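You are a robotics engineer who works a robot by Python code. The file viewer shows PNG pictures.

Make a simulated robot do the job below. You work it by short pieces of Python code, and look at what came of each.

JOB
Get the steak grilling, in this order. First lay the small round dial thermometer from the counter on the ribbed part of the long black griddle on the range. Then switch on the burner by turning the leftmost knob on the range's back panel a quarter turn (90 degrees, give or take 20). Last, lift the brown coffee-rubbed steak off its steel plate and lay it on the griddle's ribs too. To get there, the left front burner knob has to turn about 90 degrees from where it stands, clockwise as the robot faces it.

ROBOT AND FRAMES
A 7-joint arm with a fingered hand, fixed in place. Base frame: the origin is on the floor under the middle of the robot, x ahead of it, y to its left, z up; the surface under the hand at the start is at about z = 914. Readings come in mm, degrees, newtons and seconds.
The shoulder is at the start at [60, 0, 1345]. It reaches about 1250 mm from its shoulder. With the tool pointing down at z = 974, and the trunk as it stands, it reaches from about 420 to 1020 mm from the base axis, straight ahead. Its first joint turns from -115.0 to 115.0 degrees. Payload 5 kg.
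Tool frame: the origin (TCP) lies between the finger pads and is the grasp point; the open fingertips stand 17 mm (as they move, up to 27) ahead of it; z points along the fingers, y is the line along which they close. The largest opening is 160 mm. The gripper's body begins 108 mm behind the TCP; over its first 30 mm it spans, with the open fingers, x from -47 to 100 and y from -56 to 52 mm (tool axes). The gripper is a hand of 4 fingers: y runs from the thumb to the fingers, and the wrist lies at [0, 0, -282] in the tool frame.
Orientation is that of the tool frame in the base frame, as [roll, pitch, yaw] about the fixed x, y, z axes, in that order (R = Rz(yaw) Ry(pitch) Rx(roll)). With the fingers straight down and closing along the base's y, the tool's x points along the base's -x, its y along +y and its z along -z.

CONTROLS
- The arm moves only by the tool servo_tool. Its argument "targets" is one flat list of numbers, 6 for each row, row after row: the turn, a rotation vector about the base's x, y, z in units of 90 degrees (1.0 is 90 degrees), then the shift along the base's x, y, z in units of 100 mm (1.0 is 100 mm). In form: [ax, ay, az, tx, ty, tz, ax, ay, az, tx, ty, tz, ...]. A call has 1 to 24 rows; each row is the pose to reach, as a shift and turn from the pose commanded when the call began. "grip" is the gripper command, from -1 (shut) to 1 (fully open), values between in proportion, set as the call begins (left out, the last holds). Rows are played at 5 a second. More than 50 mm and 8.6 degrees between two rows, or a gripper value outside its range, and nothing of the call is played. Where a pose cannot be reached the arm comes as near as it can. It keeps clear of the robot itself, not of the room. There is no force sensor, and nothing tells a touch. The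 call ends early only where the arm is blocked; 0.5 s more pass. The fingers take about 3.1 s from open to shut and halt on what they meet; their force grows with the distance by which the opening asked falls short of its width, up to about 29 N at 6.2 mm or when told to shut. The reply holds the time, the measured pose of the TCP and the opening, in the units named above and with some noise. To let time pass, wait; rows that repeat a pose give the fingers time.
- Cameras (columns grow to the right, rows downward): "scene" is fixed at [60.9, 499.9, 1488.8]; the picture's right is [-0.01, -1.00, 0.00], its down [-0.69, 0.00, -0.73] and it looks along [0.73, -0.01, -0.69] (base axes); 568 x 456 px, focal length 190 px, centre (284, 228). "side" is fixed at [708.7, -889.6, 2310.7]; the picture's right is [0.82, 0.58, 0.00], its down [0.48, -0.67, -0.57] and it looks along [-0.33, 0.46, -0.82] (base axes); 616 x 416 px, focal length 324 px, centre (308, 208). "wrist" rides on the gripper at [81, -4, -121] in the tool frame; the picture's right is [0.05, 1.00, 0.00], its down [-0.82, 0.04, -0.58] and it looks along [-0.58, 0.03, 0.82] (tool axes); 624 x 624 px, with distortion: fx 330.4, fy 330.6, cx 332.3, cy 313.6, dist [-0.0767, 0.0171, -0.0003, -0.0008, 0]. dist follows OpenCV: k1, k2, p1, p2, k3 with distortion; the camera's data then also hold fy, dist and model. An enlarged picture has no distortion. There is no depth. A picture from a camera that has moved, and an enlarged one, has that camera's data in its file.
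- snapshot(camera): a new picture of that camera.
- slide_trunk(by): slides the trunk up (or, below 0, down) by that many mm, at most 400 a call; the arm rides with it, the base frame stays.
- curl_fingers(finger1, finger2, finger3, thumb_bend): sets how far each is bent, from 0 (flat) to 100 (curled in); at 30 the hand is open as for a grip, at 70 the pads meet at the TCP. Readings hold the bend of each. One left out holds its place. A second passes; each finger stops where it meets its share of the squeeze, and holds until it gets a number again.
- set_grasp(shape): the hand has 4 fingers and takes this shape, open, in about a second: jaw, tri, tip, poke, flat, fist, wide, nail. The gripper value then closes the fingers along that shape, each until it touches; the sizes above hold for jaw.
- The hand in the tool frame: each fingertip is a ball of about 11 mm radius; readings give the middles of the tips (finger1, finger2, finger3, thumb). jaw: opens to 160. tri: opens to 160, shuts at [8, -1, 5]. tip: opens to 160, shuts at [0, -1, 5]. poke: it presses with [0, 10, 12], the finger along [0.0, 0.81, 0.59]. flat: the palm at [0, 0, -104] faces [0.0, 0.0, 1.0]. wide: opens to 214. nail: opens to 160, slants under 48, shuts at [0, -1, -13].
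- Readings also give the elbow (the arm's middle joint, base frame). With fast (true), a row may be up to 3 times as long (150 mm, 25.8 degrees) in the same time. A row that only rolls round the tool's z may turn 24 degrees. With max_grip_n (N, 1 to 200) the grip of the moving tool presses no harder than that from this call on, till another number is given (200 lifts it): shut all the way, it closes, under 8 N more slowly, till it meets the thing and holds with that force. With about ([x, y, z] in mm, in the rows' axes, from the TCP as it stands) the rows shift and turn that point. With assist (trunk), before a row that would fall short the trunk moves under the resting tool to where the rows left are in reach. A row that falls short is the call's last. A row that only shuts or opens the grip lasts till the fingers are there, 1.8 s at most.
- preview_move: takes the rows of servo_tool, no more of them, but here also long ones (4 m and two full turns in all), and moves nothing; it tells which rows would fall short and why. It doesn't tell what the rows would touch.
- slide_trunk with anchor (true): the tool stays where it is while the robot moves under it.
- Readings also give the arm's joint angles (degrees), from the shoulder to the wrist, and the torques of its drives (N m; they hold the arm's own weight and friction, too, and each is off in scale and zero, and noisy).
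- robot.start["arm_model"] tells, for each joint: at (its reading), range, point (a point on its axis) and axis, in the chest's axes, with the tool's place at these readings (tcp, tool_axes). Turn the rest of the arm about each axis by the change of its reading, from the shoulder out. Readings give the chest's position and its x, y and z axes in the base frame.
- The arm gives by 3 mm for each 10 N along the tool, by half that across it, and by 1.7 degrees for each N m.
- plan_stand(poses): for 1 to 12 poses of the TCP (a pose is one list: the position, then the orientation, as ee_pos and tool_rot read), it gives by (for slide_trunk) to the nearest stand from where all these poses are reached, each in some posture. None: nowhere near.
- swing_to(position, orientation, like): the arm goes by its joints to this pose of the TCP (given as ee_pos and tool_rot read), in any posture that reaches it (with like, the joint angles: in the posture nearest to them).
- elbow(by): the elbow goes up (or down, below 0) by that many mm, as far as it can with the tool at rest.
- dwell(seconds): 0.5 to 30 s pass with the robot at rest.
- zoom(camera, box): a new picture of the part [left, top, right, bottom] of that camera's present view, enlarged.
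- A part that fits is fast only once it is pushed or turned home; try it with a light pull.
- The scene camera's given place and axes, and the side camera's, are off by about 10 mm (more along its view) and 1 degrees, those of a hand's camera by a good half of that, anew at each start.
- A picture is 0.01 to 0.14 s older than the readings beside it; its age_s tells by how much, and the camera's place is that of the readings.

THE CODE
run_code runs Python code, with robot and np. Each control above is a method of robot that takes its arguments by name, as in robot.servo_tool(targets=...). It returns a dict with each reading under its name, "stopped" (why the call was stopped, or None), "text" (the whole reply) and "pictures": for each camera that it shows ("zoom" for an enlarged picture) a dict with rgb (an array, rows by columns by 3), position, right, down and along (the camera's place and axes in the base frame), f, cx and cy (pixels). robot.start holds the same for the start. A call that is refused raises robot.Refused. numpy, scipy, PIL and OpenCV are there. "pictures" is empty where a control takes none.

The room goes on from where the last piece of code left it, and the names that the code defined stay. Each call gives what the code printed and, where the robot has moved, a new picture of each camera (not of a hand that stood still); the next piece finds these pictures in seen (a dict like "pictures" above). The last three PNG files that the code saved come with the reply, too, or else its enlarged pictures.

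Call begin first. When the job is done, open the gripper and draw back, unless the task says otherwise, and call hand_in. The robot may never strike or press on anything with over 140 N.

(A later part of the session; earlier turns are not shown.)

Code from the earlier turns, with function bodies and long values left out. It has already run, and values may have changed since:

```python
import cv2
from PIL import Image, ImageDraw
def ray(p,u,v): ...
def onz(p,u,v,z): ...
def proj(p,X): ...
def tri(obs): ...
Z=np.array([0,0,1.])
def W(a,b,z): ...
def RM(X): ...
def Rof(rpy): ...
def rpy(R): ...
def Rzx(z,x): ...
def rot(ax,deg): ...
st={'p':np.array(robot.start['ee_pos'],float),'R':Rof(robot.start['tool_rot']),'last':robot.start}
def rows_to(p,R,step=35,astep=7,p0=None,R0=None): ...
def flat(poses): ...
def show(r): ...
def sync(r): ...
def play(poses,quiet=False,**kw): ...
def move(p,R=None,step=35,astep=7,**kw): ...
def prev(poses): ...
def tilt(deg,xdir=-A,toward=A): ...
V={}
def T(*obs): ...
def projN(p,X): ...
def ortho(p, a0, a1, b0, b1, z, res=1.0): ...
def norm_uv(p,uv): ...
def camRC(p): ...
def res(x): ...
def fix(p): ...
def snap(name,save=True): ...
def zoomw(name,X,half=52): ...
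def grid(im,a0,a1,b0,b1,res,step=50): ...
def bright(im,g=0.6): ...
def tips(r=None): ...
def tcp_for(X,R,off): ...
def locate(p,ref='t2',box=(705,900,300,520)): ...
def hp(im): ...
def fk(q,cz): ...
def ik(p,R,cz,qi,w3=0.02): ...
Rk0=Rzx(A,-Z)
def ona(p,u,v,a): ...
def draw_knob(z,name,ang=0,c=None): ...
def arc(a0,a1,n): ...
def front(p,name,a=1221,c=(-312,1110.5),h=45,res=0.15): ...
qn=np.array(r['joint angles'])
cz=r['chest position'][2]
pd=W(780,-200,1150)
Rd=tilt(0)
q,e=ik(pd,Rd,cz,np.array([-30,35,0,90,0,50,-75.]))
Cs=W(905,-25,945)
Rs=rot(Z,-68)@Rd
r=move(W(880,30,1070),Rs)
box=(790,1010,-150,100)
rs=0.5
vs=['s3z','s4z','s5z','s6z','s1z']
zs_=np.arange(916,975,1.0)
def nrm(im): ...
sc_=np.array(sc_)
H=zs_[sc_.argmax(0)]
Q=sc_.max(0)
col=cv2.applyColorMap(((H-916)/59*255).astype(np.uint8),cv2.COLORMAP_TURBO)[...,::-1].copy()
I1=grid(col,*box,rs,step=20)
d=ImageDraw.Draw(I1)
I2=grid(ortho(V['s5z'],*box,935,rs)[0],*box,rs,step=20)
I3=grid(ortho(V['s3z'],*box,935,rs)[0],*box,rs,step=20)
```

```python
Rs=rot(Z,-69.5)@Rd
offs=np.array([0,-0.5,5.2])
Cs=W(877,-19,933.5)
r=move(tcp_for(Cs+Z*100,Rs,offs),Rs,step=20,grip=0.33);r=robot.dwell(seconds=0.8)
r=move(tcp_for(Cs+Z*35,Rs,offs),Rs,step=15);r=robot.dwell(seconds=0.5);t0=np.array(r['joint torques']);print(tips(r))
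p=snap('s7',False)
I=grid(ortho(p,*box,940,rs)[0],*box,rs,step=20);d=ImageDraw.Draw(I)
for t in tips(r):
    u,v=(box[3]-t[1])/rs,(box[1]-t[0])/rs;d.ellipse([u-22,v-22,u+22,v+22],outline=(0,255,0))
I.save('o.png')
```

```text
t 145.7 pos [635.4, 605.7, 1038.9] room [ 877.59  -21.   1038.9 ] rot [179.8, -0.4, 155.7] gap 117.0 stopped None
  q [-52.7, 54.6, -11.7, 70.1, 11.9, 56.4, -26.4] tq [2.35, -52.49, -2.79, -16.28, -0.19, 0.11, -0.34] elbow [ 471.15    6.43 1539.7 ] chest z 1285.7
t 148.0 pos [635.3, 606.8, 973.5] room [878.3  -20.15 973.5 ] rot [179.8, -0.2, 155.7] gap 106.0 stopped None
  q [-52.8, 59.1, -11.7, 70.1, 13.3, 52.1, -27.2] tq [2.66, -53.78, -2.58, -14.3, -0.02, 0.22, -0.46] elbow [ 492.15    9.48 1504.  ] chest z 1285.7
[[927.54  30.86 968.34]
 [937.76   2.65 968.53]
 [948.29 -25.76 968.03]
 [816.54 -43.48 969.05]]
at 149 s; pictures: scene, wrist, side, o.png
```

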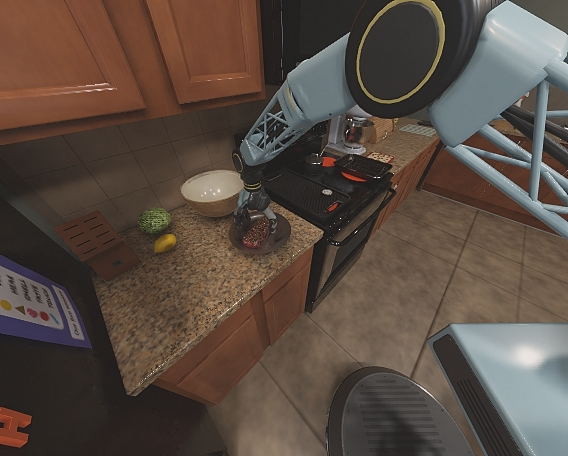

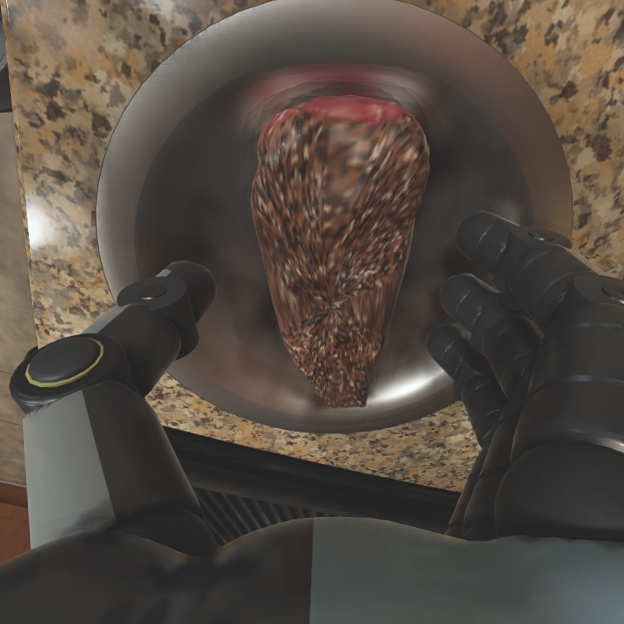

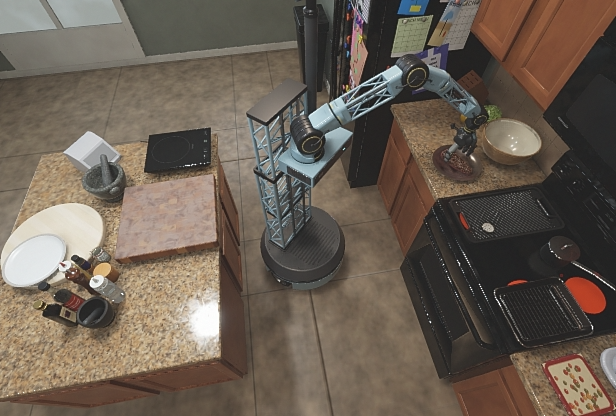

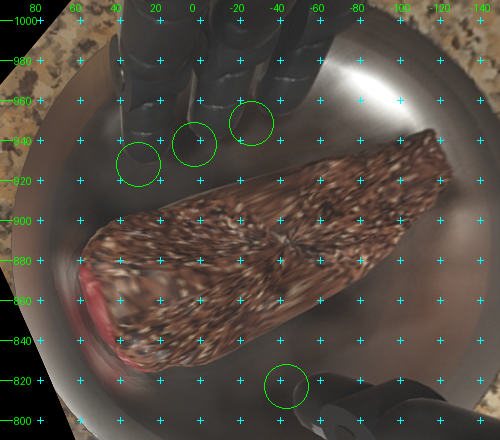

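```python
r=move(tcp_for(Cs+Z*6,Rs,offs),Rs,step=8,quiet=True);r=robot.dwell(seconds=0.5);t1=np.array(r['joint torques']);print(t1-t0)
r=move(tcp_for(Cs,Rs,offs),Rs,step=3,quiet=True);r=robot.dwell(seconds=0.5);print(np.array(r['joint torques'])-t1,tips(r))
if abs(np.array(r['joint torques'])[1]-t1[1])<2:
    r=robot.servo_tool(targets=[0]*6*8,grip=-1,max_grip_n=18);r=robot.dwell(seconds=1.0);show(r);print(r['fingertips'],r['bend']);st['last']=r
tg=np.array(r['joint torques']);pg2=st['p'].copy();zg=r['ee_pos'][2]
```

```text
[-0.24 -0.2  -0.68  0.04  0.02  0.06  0.04]
[ 0.21 -0.36 -0.2   0.18  0.02 -0.05 -0.05] [[926.69  32.98 933.54]
 [936.92   4.77 933.73]
 [947.44 -23.64 933.23]
 [815.69 -41.36 934.25]]
t 156.1 pos [633.3, 608.0, 939.1] room [877.73 -17.89 939.1 ] rot [179.8, -0.2, 155.7] gap 58.3 stopped None
  q [-52.5, 61.5, -11.1, 69.7, 13.2, 49.9, -27.2] tq [2.68, -52.53, -2.39, -12.75, -0.2, 0.94, -0.37] elbow [ 497.52    9.9  1484.2 ] chest z 1285.7
[[30.3, 26.8, 7.4], [0.3, 24.5, 7.3], [-30.0, 21.9, 6.7], [0.1, -62.7, 2.4]] [62.0, 62.0, 64.0, 47.0]
at 156 s; pictures: scene, wrist, side
```

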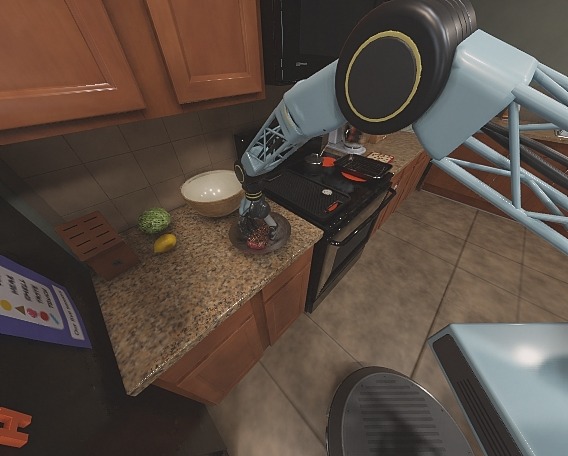

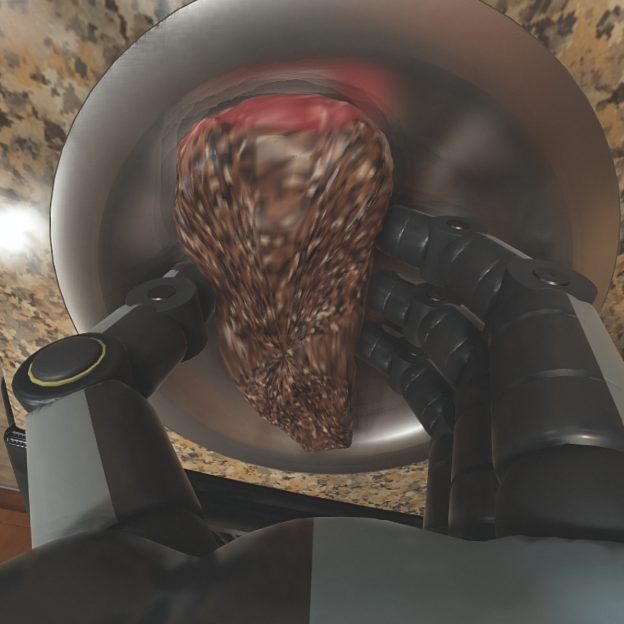

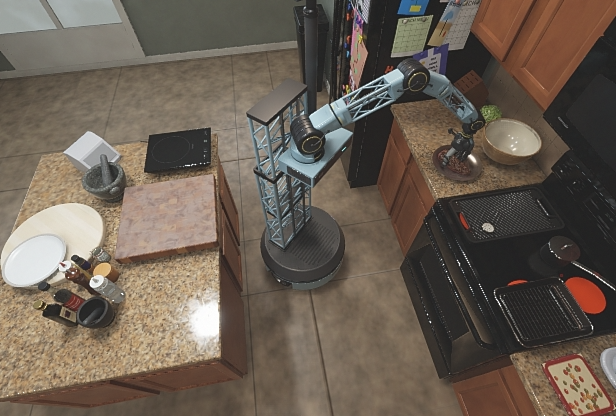

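```python
r=robot.dwell(seconds=1.0);print(r['finger_gap'],r['fingertips'])
r=move(pg2+Z*15,Rs,step=3);print(r['fingertips'])
r=move(pg2+Z*40,Rs,step=5);r=robot.dwell(seconds=1.0);show(r);print(r['fingertips'])
zs=robot.zoom(camera='scene',box=[220,180,300,260])['pictures']['zoom'];Image.fromarray(bright(zs['rgb'],0.8)).save('sc.png')
zs=robot.zoom(camera='side',box=[420,115,500,195])['pictures']['zoom'];Image.fromarray(bright(zs['rgb'],0.8)).save('sd.png')
```

```text
54.4 [[30.2, 21.5, 5.6], [0.2, 19.8, 6.3], [-30.2, 19.6, 4.7], [0.3, -57.9, 4.0]]
t 158.6 pos [634.5, 605.5, 953.9] room [876.81 -20.51 953.9 ] rot [179.7, -0.2, 155.7] gap 47.6 stopped None
  q [-52.4, 60.4, -11.1, 70.1, 13.0, 50.6, -27.1] tq [2.11, -56.01, -2.81, -16.4, -0.16, 0.35, -0.31] elbow [ 495.61    7.28 1494.  ] chest z 1285.7
[[29.8, 16.9, 6.9], [0.5, 17.2, 6.6], [-30.5, 15.8, 4.9], [0.0, -55.1, 3.8]]
t 160.3 pos [635.2, 605.6, 979.3] room [877.38 -20.93 979.3 ] rot [179.7, -0.4, 155.8] gap 44.6 stopped None
  q [-52.5, 58.5, -11.1, 70.4, 12.6, 52.1, -26.8] tq [2.09, -57.28, -2.92, -16.32, -0.23, 0.46, -0.4] elbow [ 488.89    9.62 1508.7 ] chest z 1285.7
t 161.3 pos [635.1, 605.5, 979.3] room [877.24 -20.93 979.3 ] rot [179.7, -0.4, 155.8] gap 44.7 stopped None
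  q [-52.5, 58.5, -11.1, 70.4, 12.6, 52.1, -26.8] tq [2.18, -56.54, -2.73, -16.82, -0.1, 0.29, -0.41] elbow [ 488.89    9.62 1508.7 ] chest z 1285.7
[[30.2, 16.9, 7.3], [-0.8, 15.0, 6.8], [-29.5, 13.9, 6.0], [-0.4, -52.1, 3.6]]
at 161 s; pictures: scene, wrist, side, sc.png, sd.png
```

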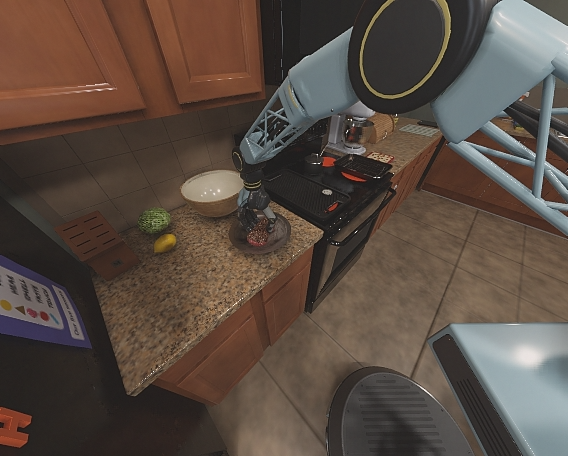

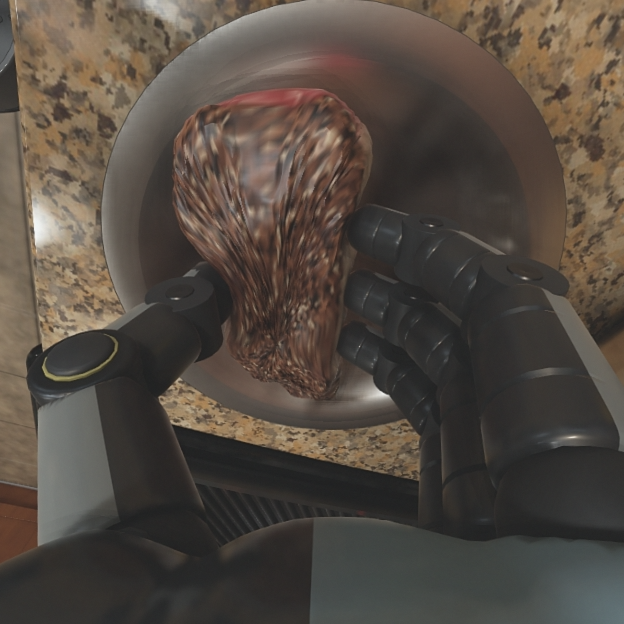

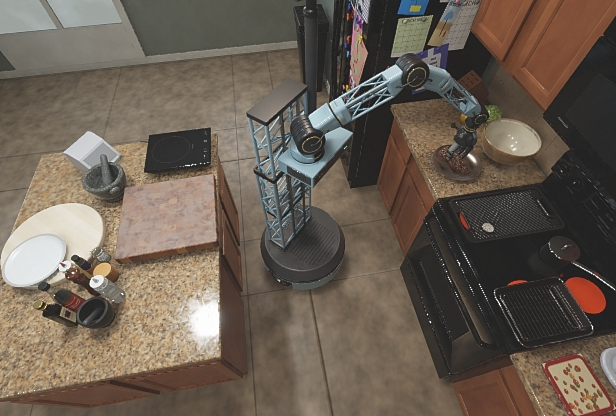

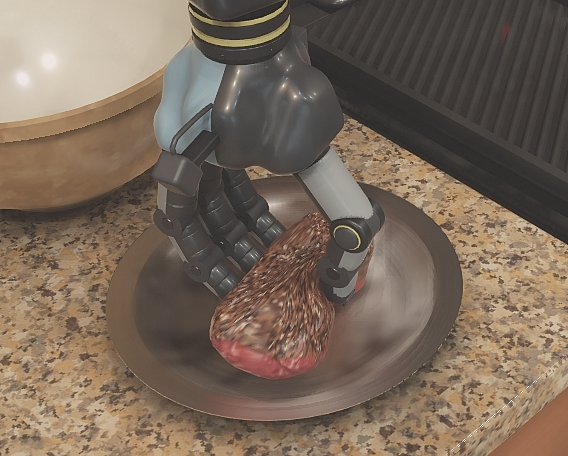

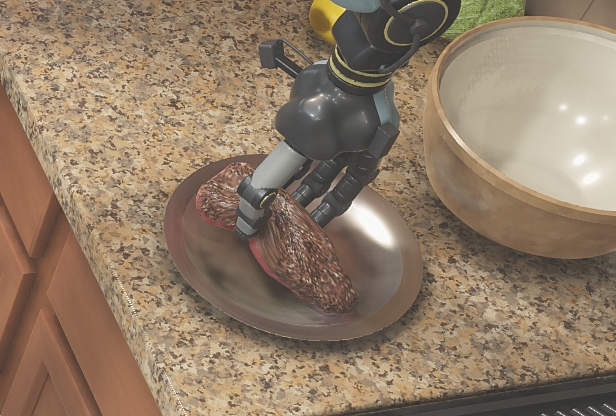

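```python
r=move(pg2+Z*95,Rs,step=8);r=robot.dwell(seconds=1.0);show(r);print(r['fingertips'])
snap('s8',False)
V['sc8']=zs=robot.zoom(camera='scene',box=[220,180,300,260])['pictures']['zoom'];Image.fromarray(bright(zs['rgb'],0.8)).save('sc.png')
V['sd8']=zs=robot.zoom(camera='side',box=[420,115,500,195])['pictures']['zoom'];Image.fromarray(bright(zs['rgb'],0.8)).save('sd.png')
```

```text
t 163.1 pos [633.5, 606.0, 1034.6] room [ 876.46  -19.45 1034.6 ] rot [179.7, -0.4, 155.8] gap 43.2 stopped None
  q [-53.3, 54.6, -12.4, 70.7, 12.8, 55.8, -26.9] tq [2.43, -54.72, -3.26, -17.39, -0.13, 0.47, -0.51] elbow [ 472.06   12.73 1539.7 ] chest z 1284.9
t 164.1 pos [633.7, 604.8, 1034.0] room [ 875.75  -20.44 1034.  ] rot [179.7, -0.4, 155.8] gap 42.6 stopped None
  q [-53.3, 54.7, -12.4, 70.5, 12.8, 56.0, -26.9] tq [2.24, -55.95, -3.12, -17.01, -0.12, 0.27, -0.36] elbow [ 469.87    9.97 1537.2 ] chest z 1284.9
[[30.0, 15.0, 5.8], [-0.2, 13.7, 6.1], [-29.5, 13.1, 6.0], [-0.4, -52.6, 4.0]]
at 164 s; pictures: scene, wrist, side, sc.png, sd.png
```

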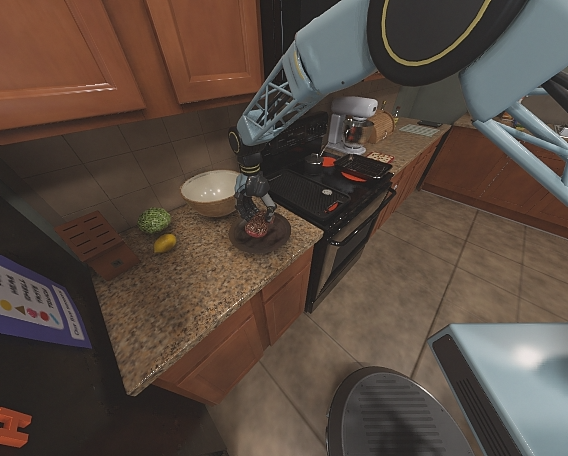

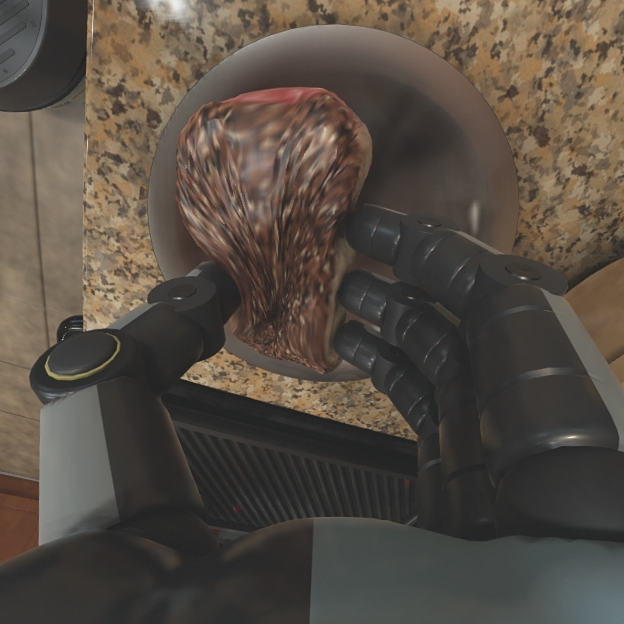

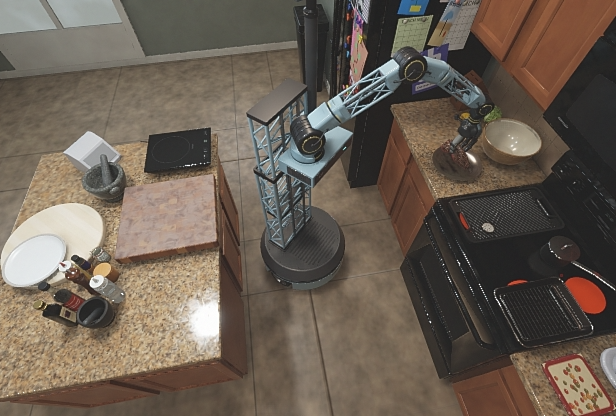

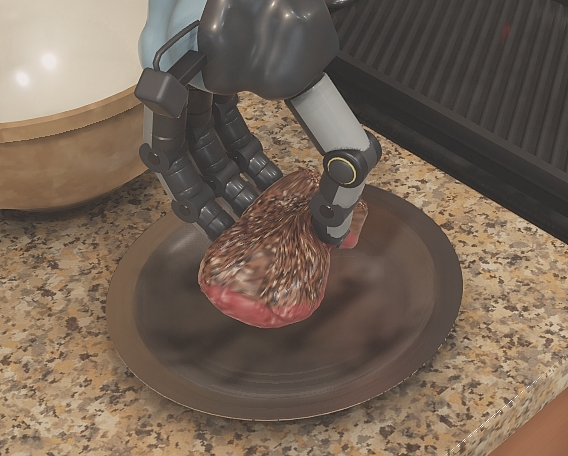

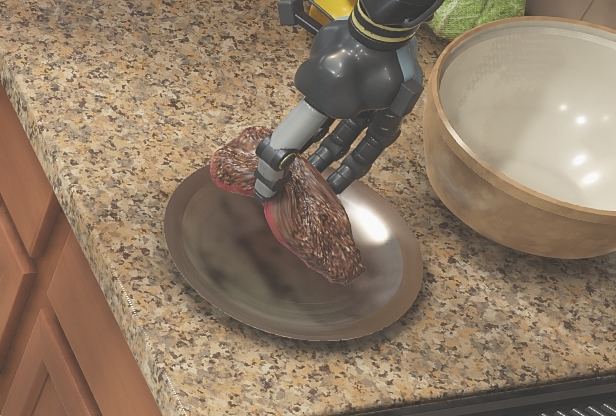

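```python
th=tri([(V['sc8'],333,226),(V['sd8'],268,186)]);tp=tri([(V['sc8'],356,232),(V['sd8'],350,281)])
off=W(*tips(r)[3])-th[0];print(th[1],tp[1],off)
X=tp[0]+off;print('tip room',RM(X),'tool',Rs.T@(X-np.array(r['ee_pos'])))
r=move(W(876,-30,1060),Rs,step=10,quiet=True)
r=move(W(880,-200,1065),rot(Z,-30)@Rd,step=18,astep=4.5);print(r['fingertips'])
r=move(W(922,-357,1060),Rd,step=18,astep=4.5);r=robot.dwell(seconds=0.7);print(r['finger_gap'],r['fingertips'])
V['sc9']=zs=robot.zoom(camera='scene',box=[265,140,345,220])['pictures']['zoom'];Image.fromarray(bright(zs['rgb'],0.7)).save('sc.png')
V['sd9']=zs=robot.zoom(camera='side',box=[455,160,545,240])['pictures']['zoom'];Image.fromarray(bright(zs['rgb'],0.7)).save('sd.png')
```

```text
[20.7, 20.7] [34.1, 34.1] [ 0.36 -9.37 -4.42]
tip room [ 904.16 -117.1   943.29] tool [-100.49   -7.24   90.71]
t 167.7 pos [764.0, 481.0, 1065.7] room [ 880.35 -200.11 1065.7 ] rot [179.7, -0.5, -164.7] gap 0.0 stopped None
  q [-36.1, 54.8, -3.7, 64.9, 4.0, 60.7, -73.2] tq [2.5, -53.18, -0.99, -16.05, -0.21, 0.21, -0.37] elbow [ 471.15 -112.92 1537.9 ] chest z 1285.8
[[30.2, -1.5, 1.1], [0.4, 8.9, 6.5], [-30.5, -1.8, 3.2], [0.4, -7.4, 2.2]]
t 170.2 pos [902.9, 398.2, 1060.9] room [ 920.02 -356.88 1060.9 ] rot [179.7, -0.4, -135.2] gap 0.0 stopped None
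  q [-24.3, 68.6, 2.9, 37.4, -2.6, 74.6, -108.7] tq [2.51, -58.25, 0.9, -18.01, -0.18, 0.35, -0.35] elbow [ 492.64 -209.66 1425.  ] chest z 1285.8
0.0 [[30.2, -1.5, 1.1], [0.4, 8.9, 6.5], [-30.5, -1.8, 3.2], [0.4, -7.4, 2.2]]
at 171 s; pictures: scene, wrist, side, sc.png, sd.png
```

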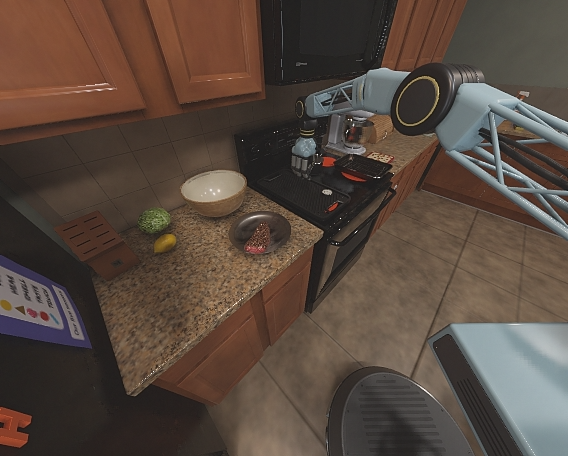

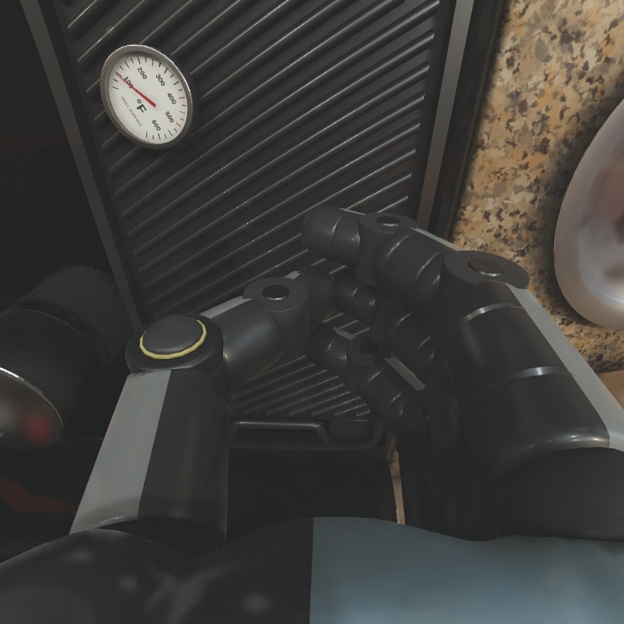

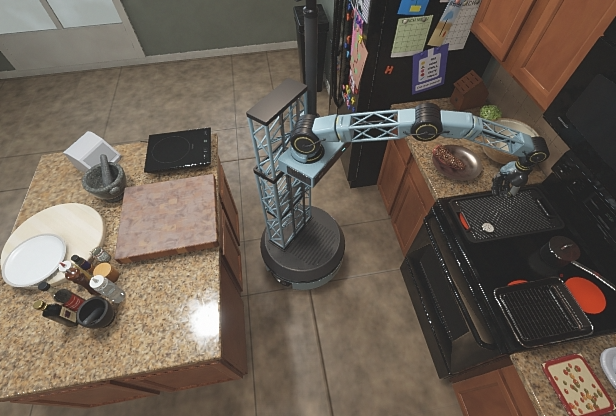

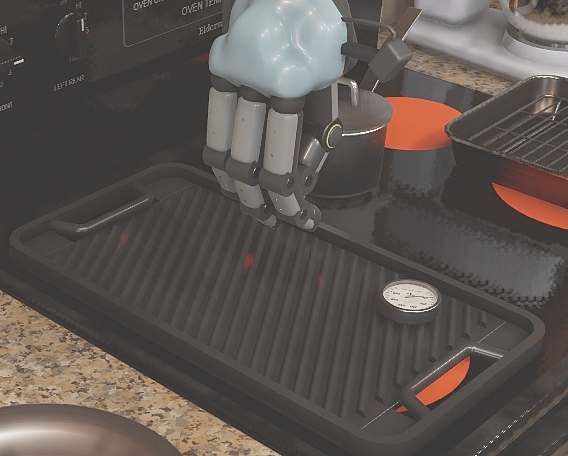

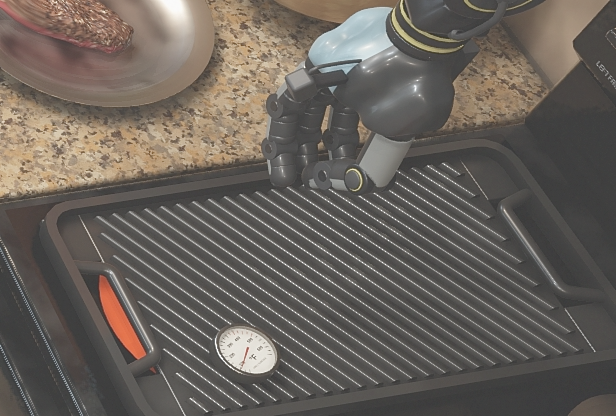

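```python
r=move(W(860,-200,1090),Rd,grip=1,max_grip_n=200)
r=move(W(810,-60,1090),Rd);r=robot.dwell(seconds=1)
Cs=W(870,-25,945)
snap('u1',False);zoomw('u1z',Cs,160)
r=move(W(840,-110,1080),rot(Z,-35)@Rd);zoomw('u2z',Cs,160)
r=move(W(860,30,1075),Rs);zoomw('u3z',Cs,160);snap('u3',False)
```

```text
t 172.3 pos [751.5, 463.3, 1090.1] room [ 858.99 -203.79 1090.1 ] rot [179.9, -0.4, -134.8] gap 160.1 stopped None
  q [-32.6, 50.8, 2.2, 69.5, -2.0, 60.0, -100.2] tq [2.03, -51.87, 1.59, -16.3, 0.06, 0.3, -0.49] elbow [ 450.57 -128.27 1568.  ] chest z 1285.5
t 173.7 pos [615.2, 528.7, 1089.3] room [ 808.86  -61.16 1089.3 ] rot [179.8, -0.4, -134.7] gap 160.1 stopped None
  q [-42.2, 43.6, 2.3, 83.6, -1.9, 53.1, -90.3] tq [2.34, -47.49, 1.48, -15.46, 0.03, 0.41, -0.47] elbow [ 415.78  -60.81 1620.6 ] chest z 1285.2
t 176.1 pos [673.4, 515.9, 1081.1] room [ 840.96 -111.37 1081.1 ] rot [179.9, -0.6, -169.9] gap 160.1 stopped None
  q [-43.6, 48.0, -6.2, 76.7, 5.9, 56.1, -64.0] tq [2.03, -50.02, -0.98, -15.74, -0.11, 0.26, -0.43] elbow [ 440.95  -56.43 1587.  ] chest z 1284.5
t 177.8 pos [588.4, 628.5, 1074.7] room [ 860.48   28.35 1074.7 ] rot [179.9, -0.2, 155.5] gap 160.1 stopped None
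  q [-57.7, 50.7, -13.8, 73.2, 13.0, 57.5, -23.7] tq [2.91, -51.11, -3.0, -16.01, -0.13, 0.18, -0.48] elbow [ 445.76   38.33 1566.9 ] chest z 1284.5
at 178 s; pictures: scene, wrist, side, u1z.png, u2z.png, u3z.png
```

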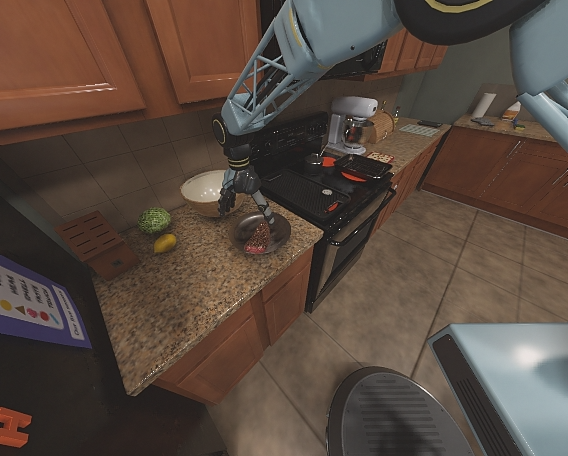

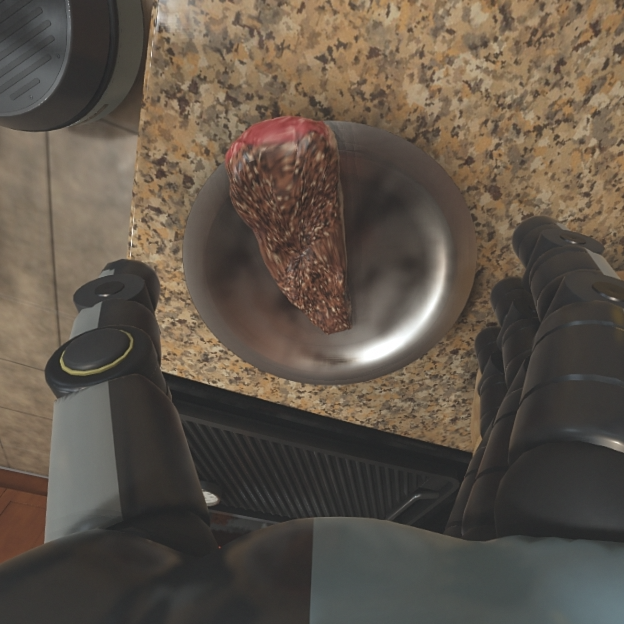

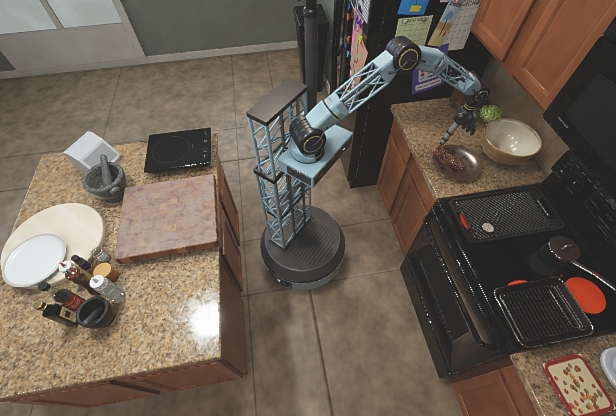

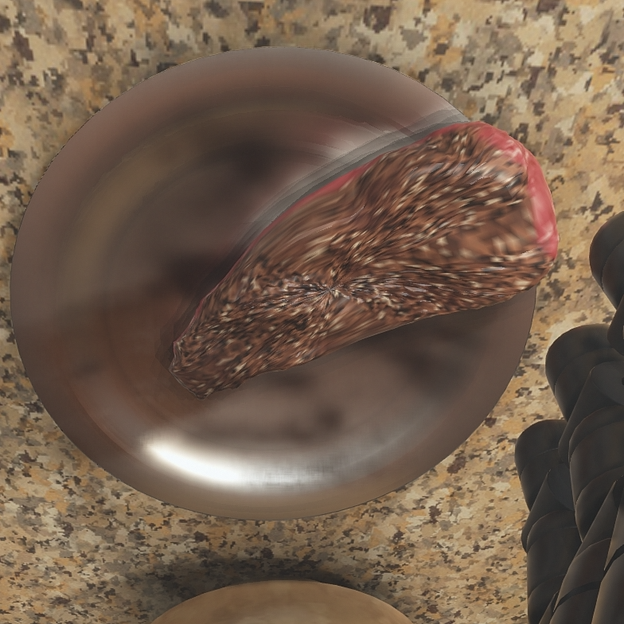

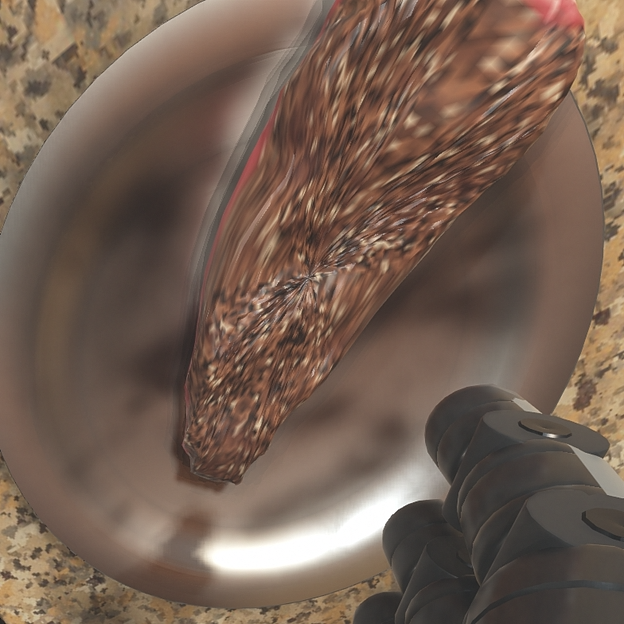

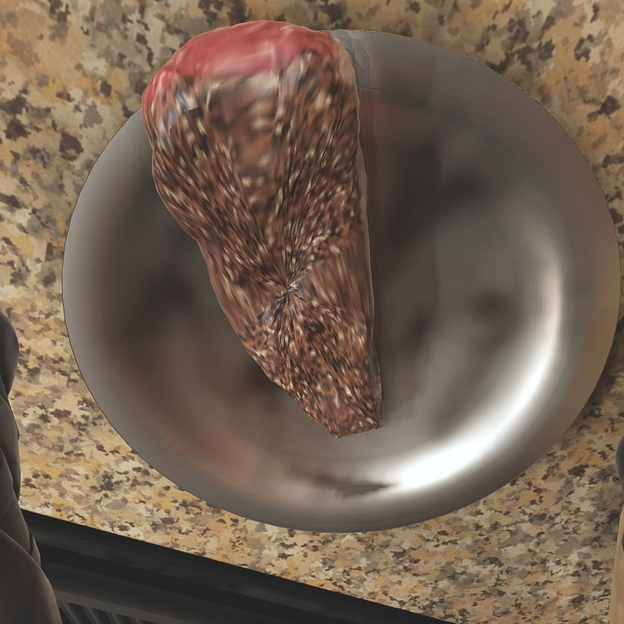

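```python
def hmap(vs,box,rs=0.5,z0=916,z1=985,thr=0.22):
    zs_=np.arange(z0,z1,1.0);sc_=[]
    for z in zs_:
        G=[nrm(ortho(V[n],*box,z,rs)[0]) for n in vs]
        c=sum(G[i]*G[j] for i in range(len(G)) for j in range(i))/(len(G)*(len(G)-1)/2)
        sc_.append(cv2.GaussianBlur(c,(0,0),6))
    sc_=np.array(sc_);H=zs_[sc_.argmax(0)];Q=sc_.max(0)
    col=cv2.applyColorMap(((H-z0)/(z1-z0)*255).astype(np.uint8),cv2.COLORMAP_TURBO)[...,::-1].copy();col[Q<thr]=0
    I1=grid(col,*box,rs,step=20);d=ImageDraw.Draw(I1)
    for a in range(int(np.ceil(box[0]/20)*20)+20,box[1],20):
        for b in range(int(np.ceil(box[2]/20)*20)+20,box[3],20):
            i,j=int((box[1]-a)/rs),int((box[3]-b)/rs)
            if Q[i,j]>thr: d.text((j-8,i+2),str(int(H[i,j])),fill=(255,255,255))
    return np.array(I1)
box=(760,980,-130,120)
I1=hmap(['u1z','u2z','u3z'],box,thr=0.3)
I2=grid(ortho(V['u3z'],*box,940,rs)[0],*box,rs,step=20);I3=grid(ortho(V['u1z'],*box,940,rs)[0],*box,rs,step=20)
Image.fromarray(np.hstack([I1,np.array(I2),np.array(I3)])).save('o.png')
P=np.array([RM(onz(V['u3'],*q,936)) for q in [(182,250),(477,255),(370,125),(332,384)]])[:,:2]
c=np.linalg.lstsq(np.c_[2*P,np.ones(4)],(P**2).sum(1),rcond=None)[0];print('plate',c[:2],np.sqrt(c[2]+c[0]**2+c[1]**2))
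zs=robot.zoom(camera='scene',box=[225,200,295,260])['pictures']['zoom'];Image.fromarray(bright(zs['rgb'],0.8)).save('sc.png')
zs=robot.zoom(camera='side',box=[422,130,492,190])['pictures']['zoom'];Image.fromarray(bright(zs['rgb'],0.8)).save('sd.png')
```

```text
plate [889.07 -36.78] 134.33440830773495
at 178 s; pictures: o.png, sc.png, sd.png
```

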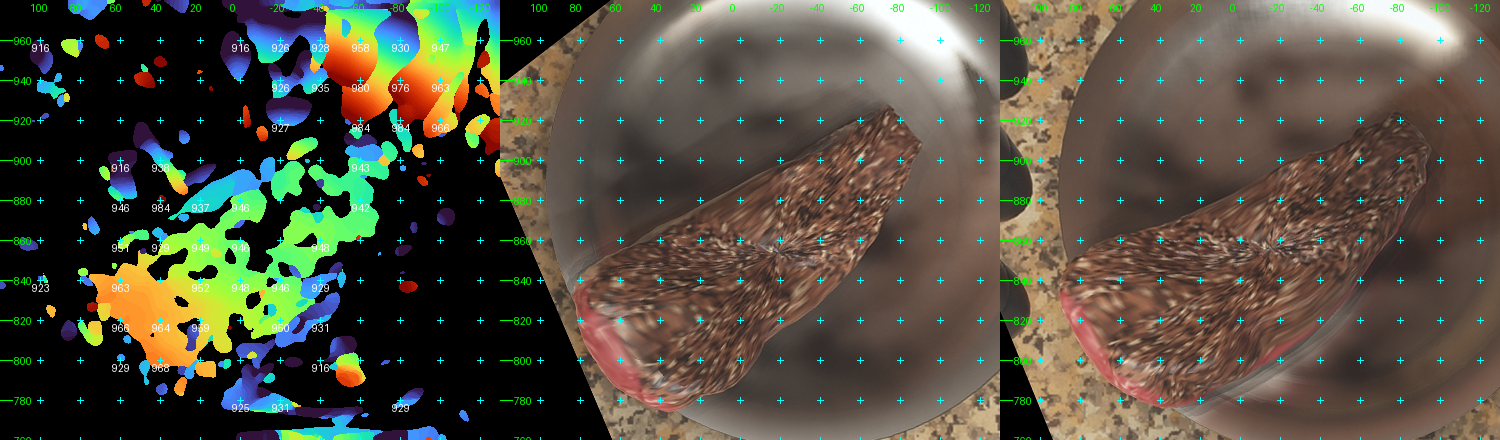

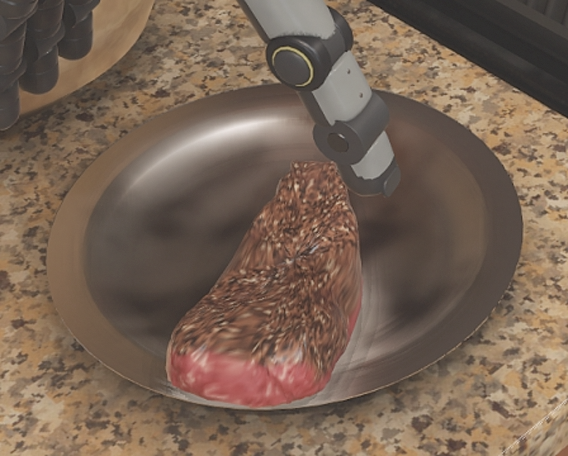

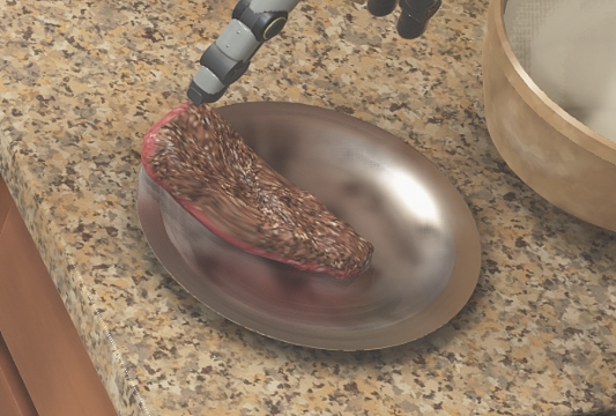

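```python
import os
print(sorted(os.listdir('.'))[-90:])
a=Image.fromarray(bright(V['s8']['rgb'],0.7)).crop((150,70,450,400)).resize((600,660),Image.LANCZOS)
b=Image.fromarray(bright(V['sc8']['rgb'],0.7)).crop((180,130,390,350)).resize((630,660),Image.LANCZOS)
c=Image.fromarray(bright(V['sd8']['rgb'],0.7)).crop((190,100,390,300)).resize((660,660),Image.LANCZOS)
Image.fromarray(np.hstack([np.array(a),np.array(b),np.array(c)])).save('o.png')
```

```text
['.link', '.mark', '.new', '.shown', 'f.png', 'g4z.png', 'g5z.png', 'k1.png', 'k10z.png', 'k1z.png', 'k2.png', 'k2z.png', 'k3z.png', 'k4z.png', 'k5b.png', 'k5z.png', 'k6z.png', 'k7z.png', 'k8z.png', 'k9z.png', 'now.json', 'o.png', 'pics', 'printed.txt', 's1.png', 's1z.png', 's3z.png', 's4z.png', 's5z.png', 's6z.png', 'sc.png', 'sd.png', 't1.png', 't1z.png', 't2.png', 't2z.png', 't3.png', 't3z.png', 't4.png', 't5z.png', 't6z.png', 't7z.png', 't8z.png', 'u1z.png', 'u2z.png', 'u3z.png']
at 178 s; pictures: o.png
```

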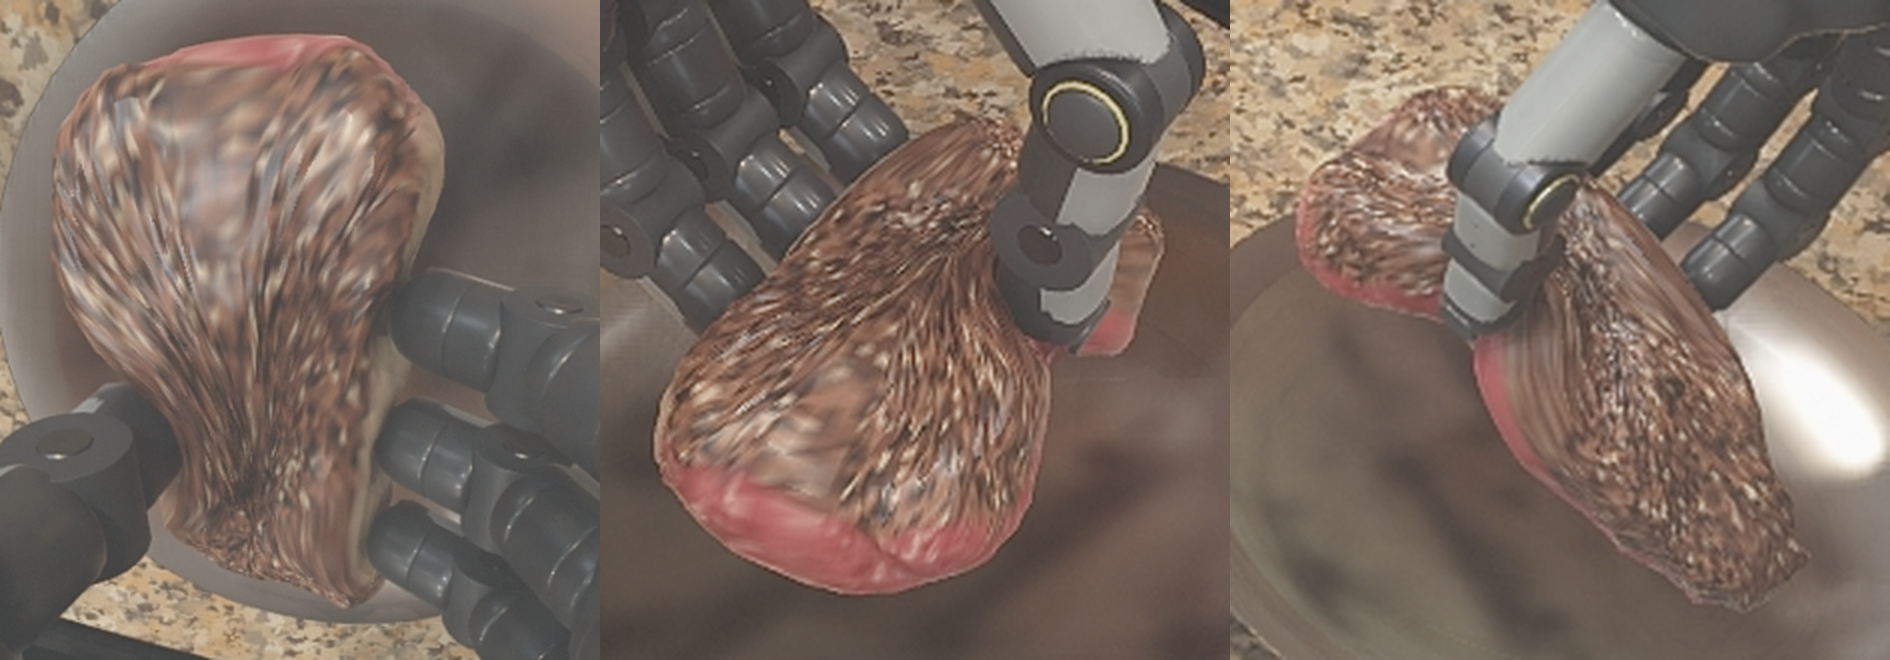

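```python
print('pole',T(('u1z',327,293),('u2z',309,277),('u3z',290,291)))
Rs2=rot(Z,-59)@Rd
C2=W(846,-9,938)
r=move(tcp_for(C2+Z*90,Rs2,offs),Rs2,step=20,grip=0.2);r=robot.dwell(seconds=0.8)
r=move(tcp_for(C2+Z*35,Rs2,offs),Rs2,step=15);r=robot.dwell(seconds=0.5);t0=np.array(r['joint torques']);print(tips(r))
def over(r,z=938,name='o.png',box=(760,980,-130,120)):
    p=snap('tmp',False)
    I=grid(ortho(p,*box,z,rs)[0],*box,rs,step=20);d=ImageDraw.Draw(I)
    for t in tips(r):
        u,v=(box[3]-t[1])/rs,(box[1]-t[0])/rs;d.ellipse([u-22,v-22,u+22,v+22],outline=(0,255,0))
    I.save(name)
over(r)
```

```text
pole (array([853.91, -15.61, 946.8 ]), [2.1, 2.2, 0.5])
t 178.9 pos [606.8, 588.8, 1033.8] room [ 845.42  -12.73 1033.8 ] rot [179.8, -0.2, 166.2] gap 118.2 stopped None
  q [-53.5, 51.3, -10.6, 77.4, 10.8, 52.3, -36.0] tq [2.02, -50.63, -2.52, -15.12, 0.02, 0.32, -0.37] elbow [ 454.95   10.89 1563.4 ] chest z 1284.5
t 181.0 pos [605.4, 591.3, 979.2] room [846.19  -9.97 979.2 ] rot [179.9, -0.2, 166.0] gap 95.1 stopped None
  q [-53.4, 55.4, -10.4, 77.1, 11.7, 48.6, -36.4] tq [2.39, -52.23, -2.44, -13.83, -0.11, 0.15, -0.4] elbow [ 472.7    10.82 1534.6 ] chest z 1284.8
[[879.8   46.15 973.91]
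 [896.08  19.65 973.8 ]
 [911.27  -5.64 973.3 ]
 [795.12 -40.08 975.  ]]
at 182 s; pictures: scene, wrist, side, o.png
```

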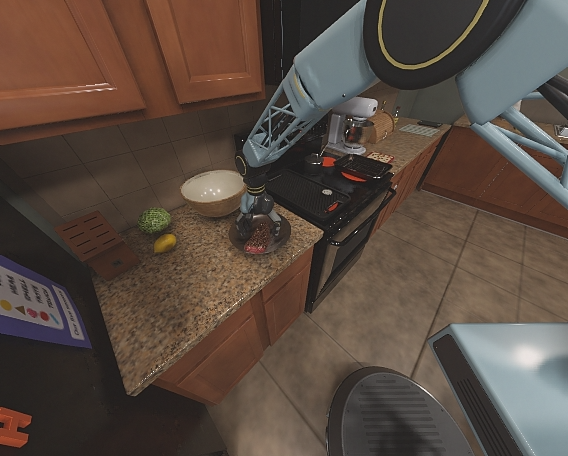

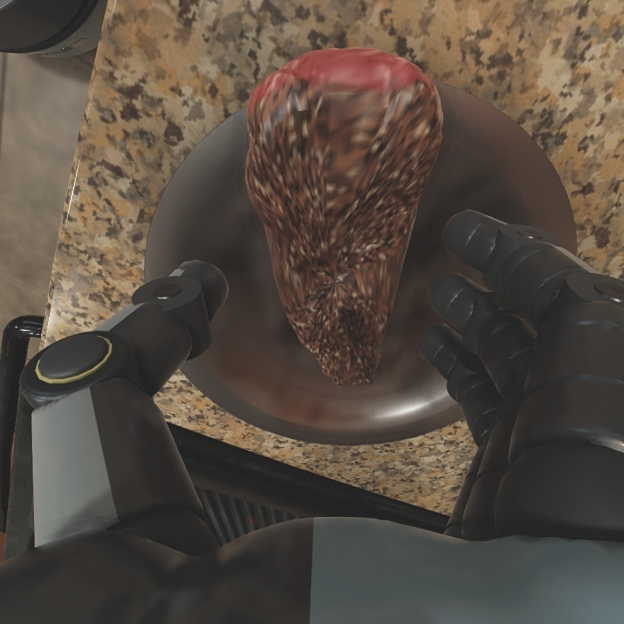

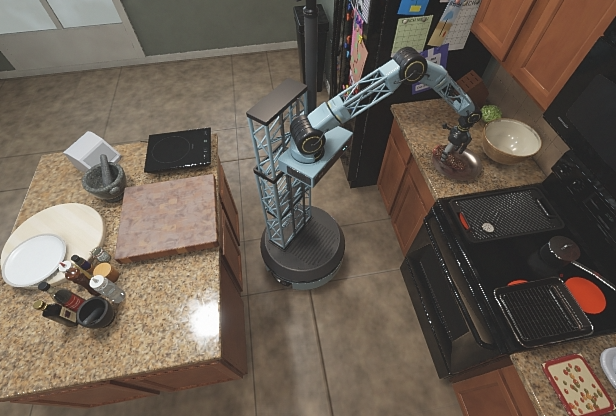

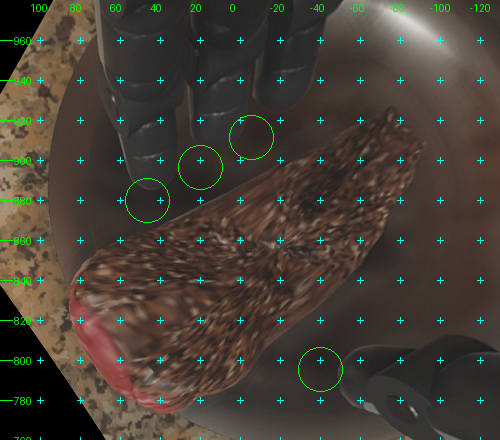

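```python
def feel(zlist,R,C,thr=1.6):
    r=robot.dwell(seconds=0.5);t1=np.array(r['joint torques'])
    for zz in zlist:
        c=C.copy();c[2]=zz
        move(tcp_for(c,R,offs),R,quiet=True,step=3);r=robot.dwell(seconds=0.5);st['last']=r
        dt=np.array(r['joint torques'])-t1
        print(zz,tips(r)[:,2],dt)
        if dt[1]>thr and dt[3]>thr*0.5: break
    return r
C2=W(849.5,-7,944)
move(tcp_for(C2,Rs2,offs),Rs2,step=8,quiet=True)
r=feel([941,939,937,935,933.5,932,930.5],Rs2,C2)
print(tips(r))
```

```text
941 [940.71 940.6  940.1  941.8 ] [-0.13  1.07 -0.03 -0.34  0.03 -0.03  0.1 ]
939 [938.61 938.5  938.   939.7 ] [ 0.1   1.08  0.29 -0.56  0.07  0.03 -0.01]
937 [937.21 937.1  936.59 938.91] [-0.34  3.96  0.61  1.19  0.18  0.29  0.21]
[[883.47  48.45 937.21]
 [899.84  22.   937.1 ]
 [915.12  -3.23 936.59]
 [799.1  -38.08 938.91]]
at 186 s; pictures: scene, wrist, side
```

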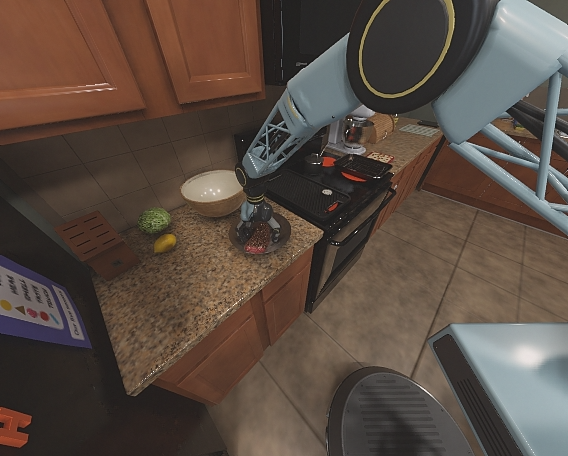

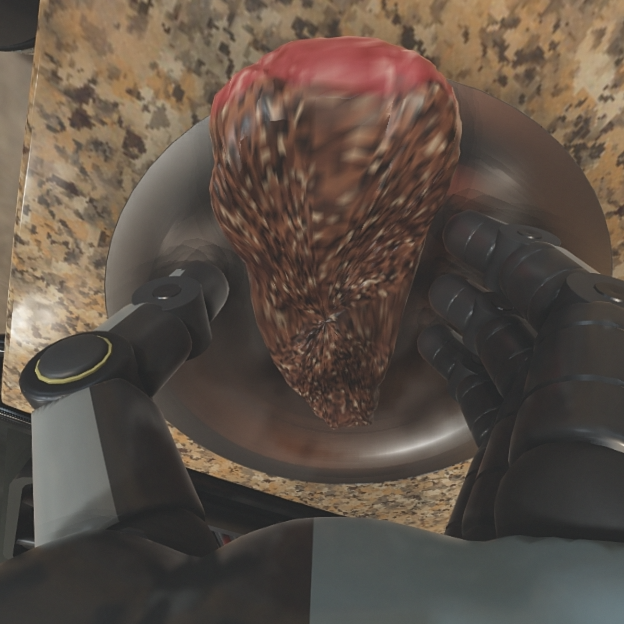

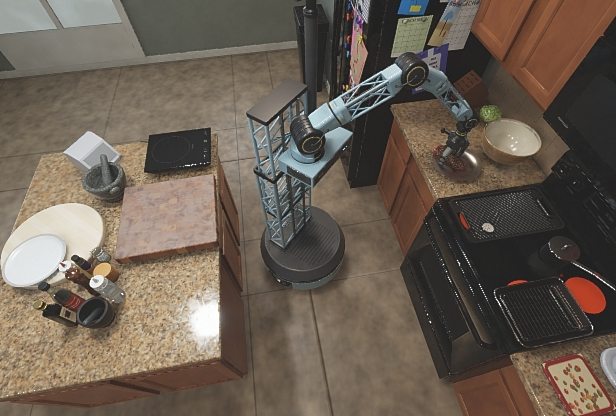

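```python
C2[2]=939;move(tcp_for(C2,Rs2,offs),Rs2,quiet=True)
r=robot.servo_tool(targets=[0]*6*5,grip=-0.13,max_grip_n=10);r=robot.dwell(seconds=0.5);print(r['finger_gap'],r['fingertips'])
r=feel([937,935.5,934,932.5,931],Rs2,C2,thr=2.0)
```

```text
66.4 [[30.0, 44.6, 5.7], [0.3, 43.0, 6.3], [-29.9, 42.0, 5.4], [0.1, -45.5, 4.2]]
937 [937.64 936.88 937.62 937.82] [ 0.04  0.57  0.02  0.81  0.07  0.14 -0.01]
935.5 [936.06 935.35 936.14 936.14] [-0.09  1.59 -0.95  0.78 -0.08  0.07 -0.01]
934 [934.56 933.85 934.64 934.64] [ 0.56  1.92 -0.41  1.7  -0.1  -0.03  0.02]
932.5 [933.38 932.68 933.47 935.12] [-0.01  2.84 -0.35  0.9   0.01 -0.16  0.08]
931 [931.68 931.48 932.27 933.92] [-0.26  2.88 -0.31  0.96  0.08 -0.21  0.09]
at 195 s; pictures: scene, wrist, side
```

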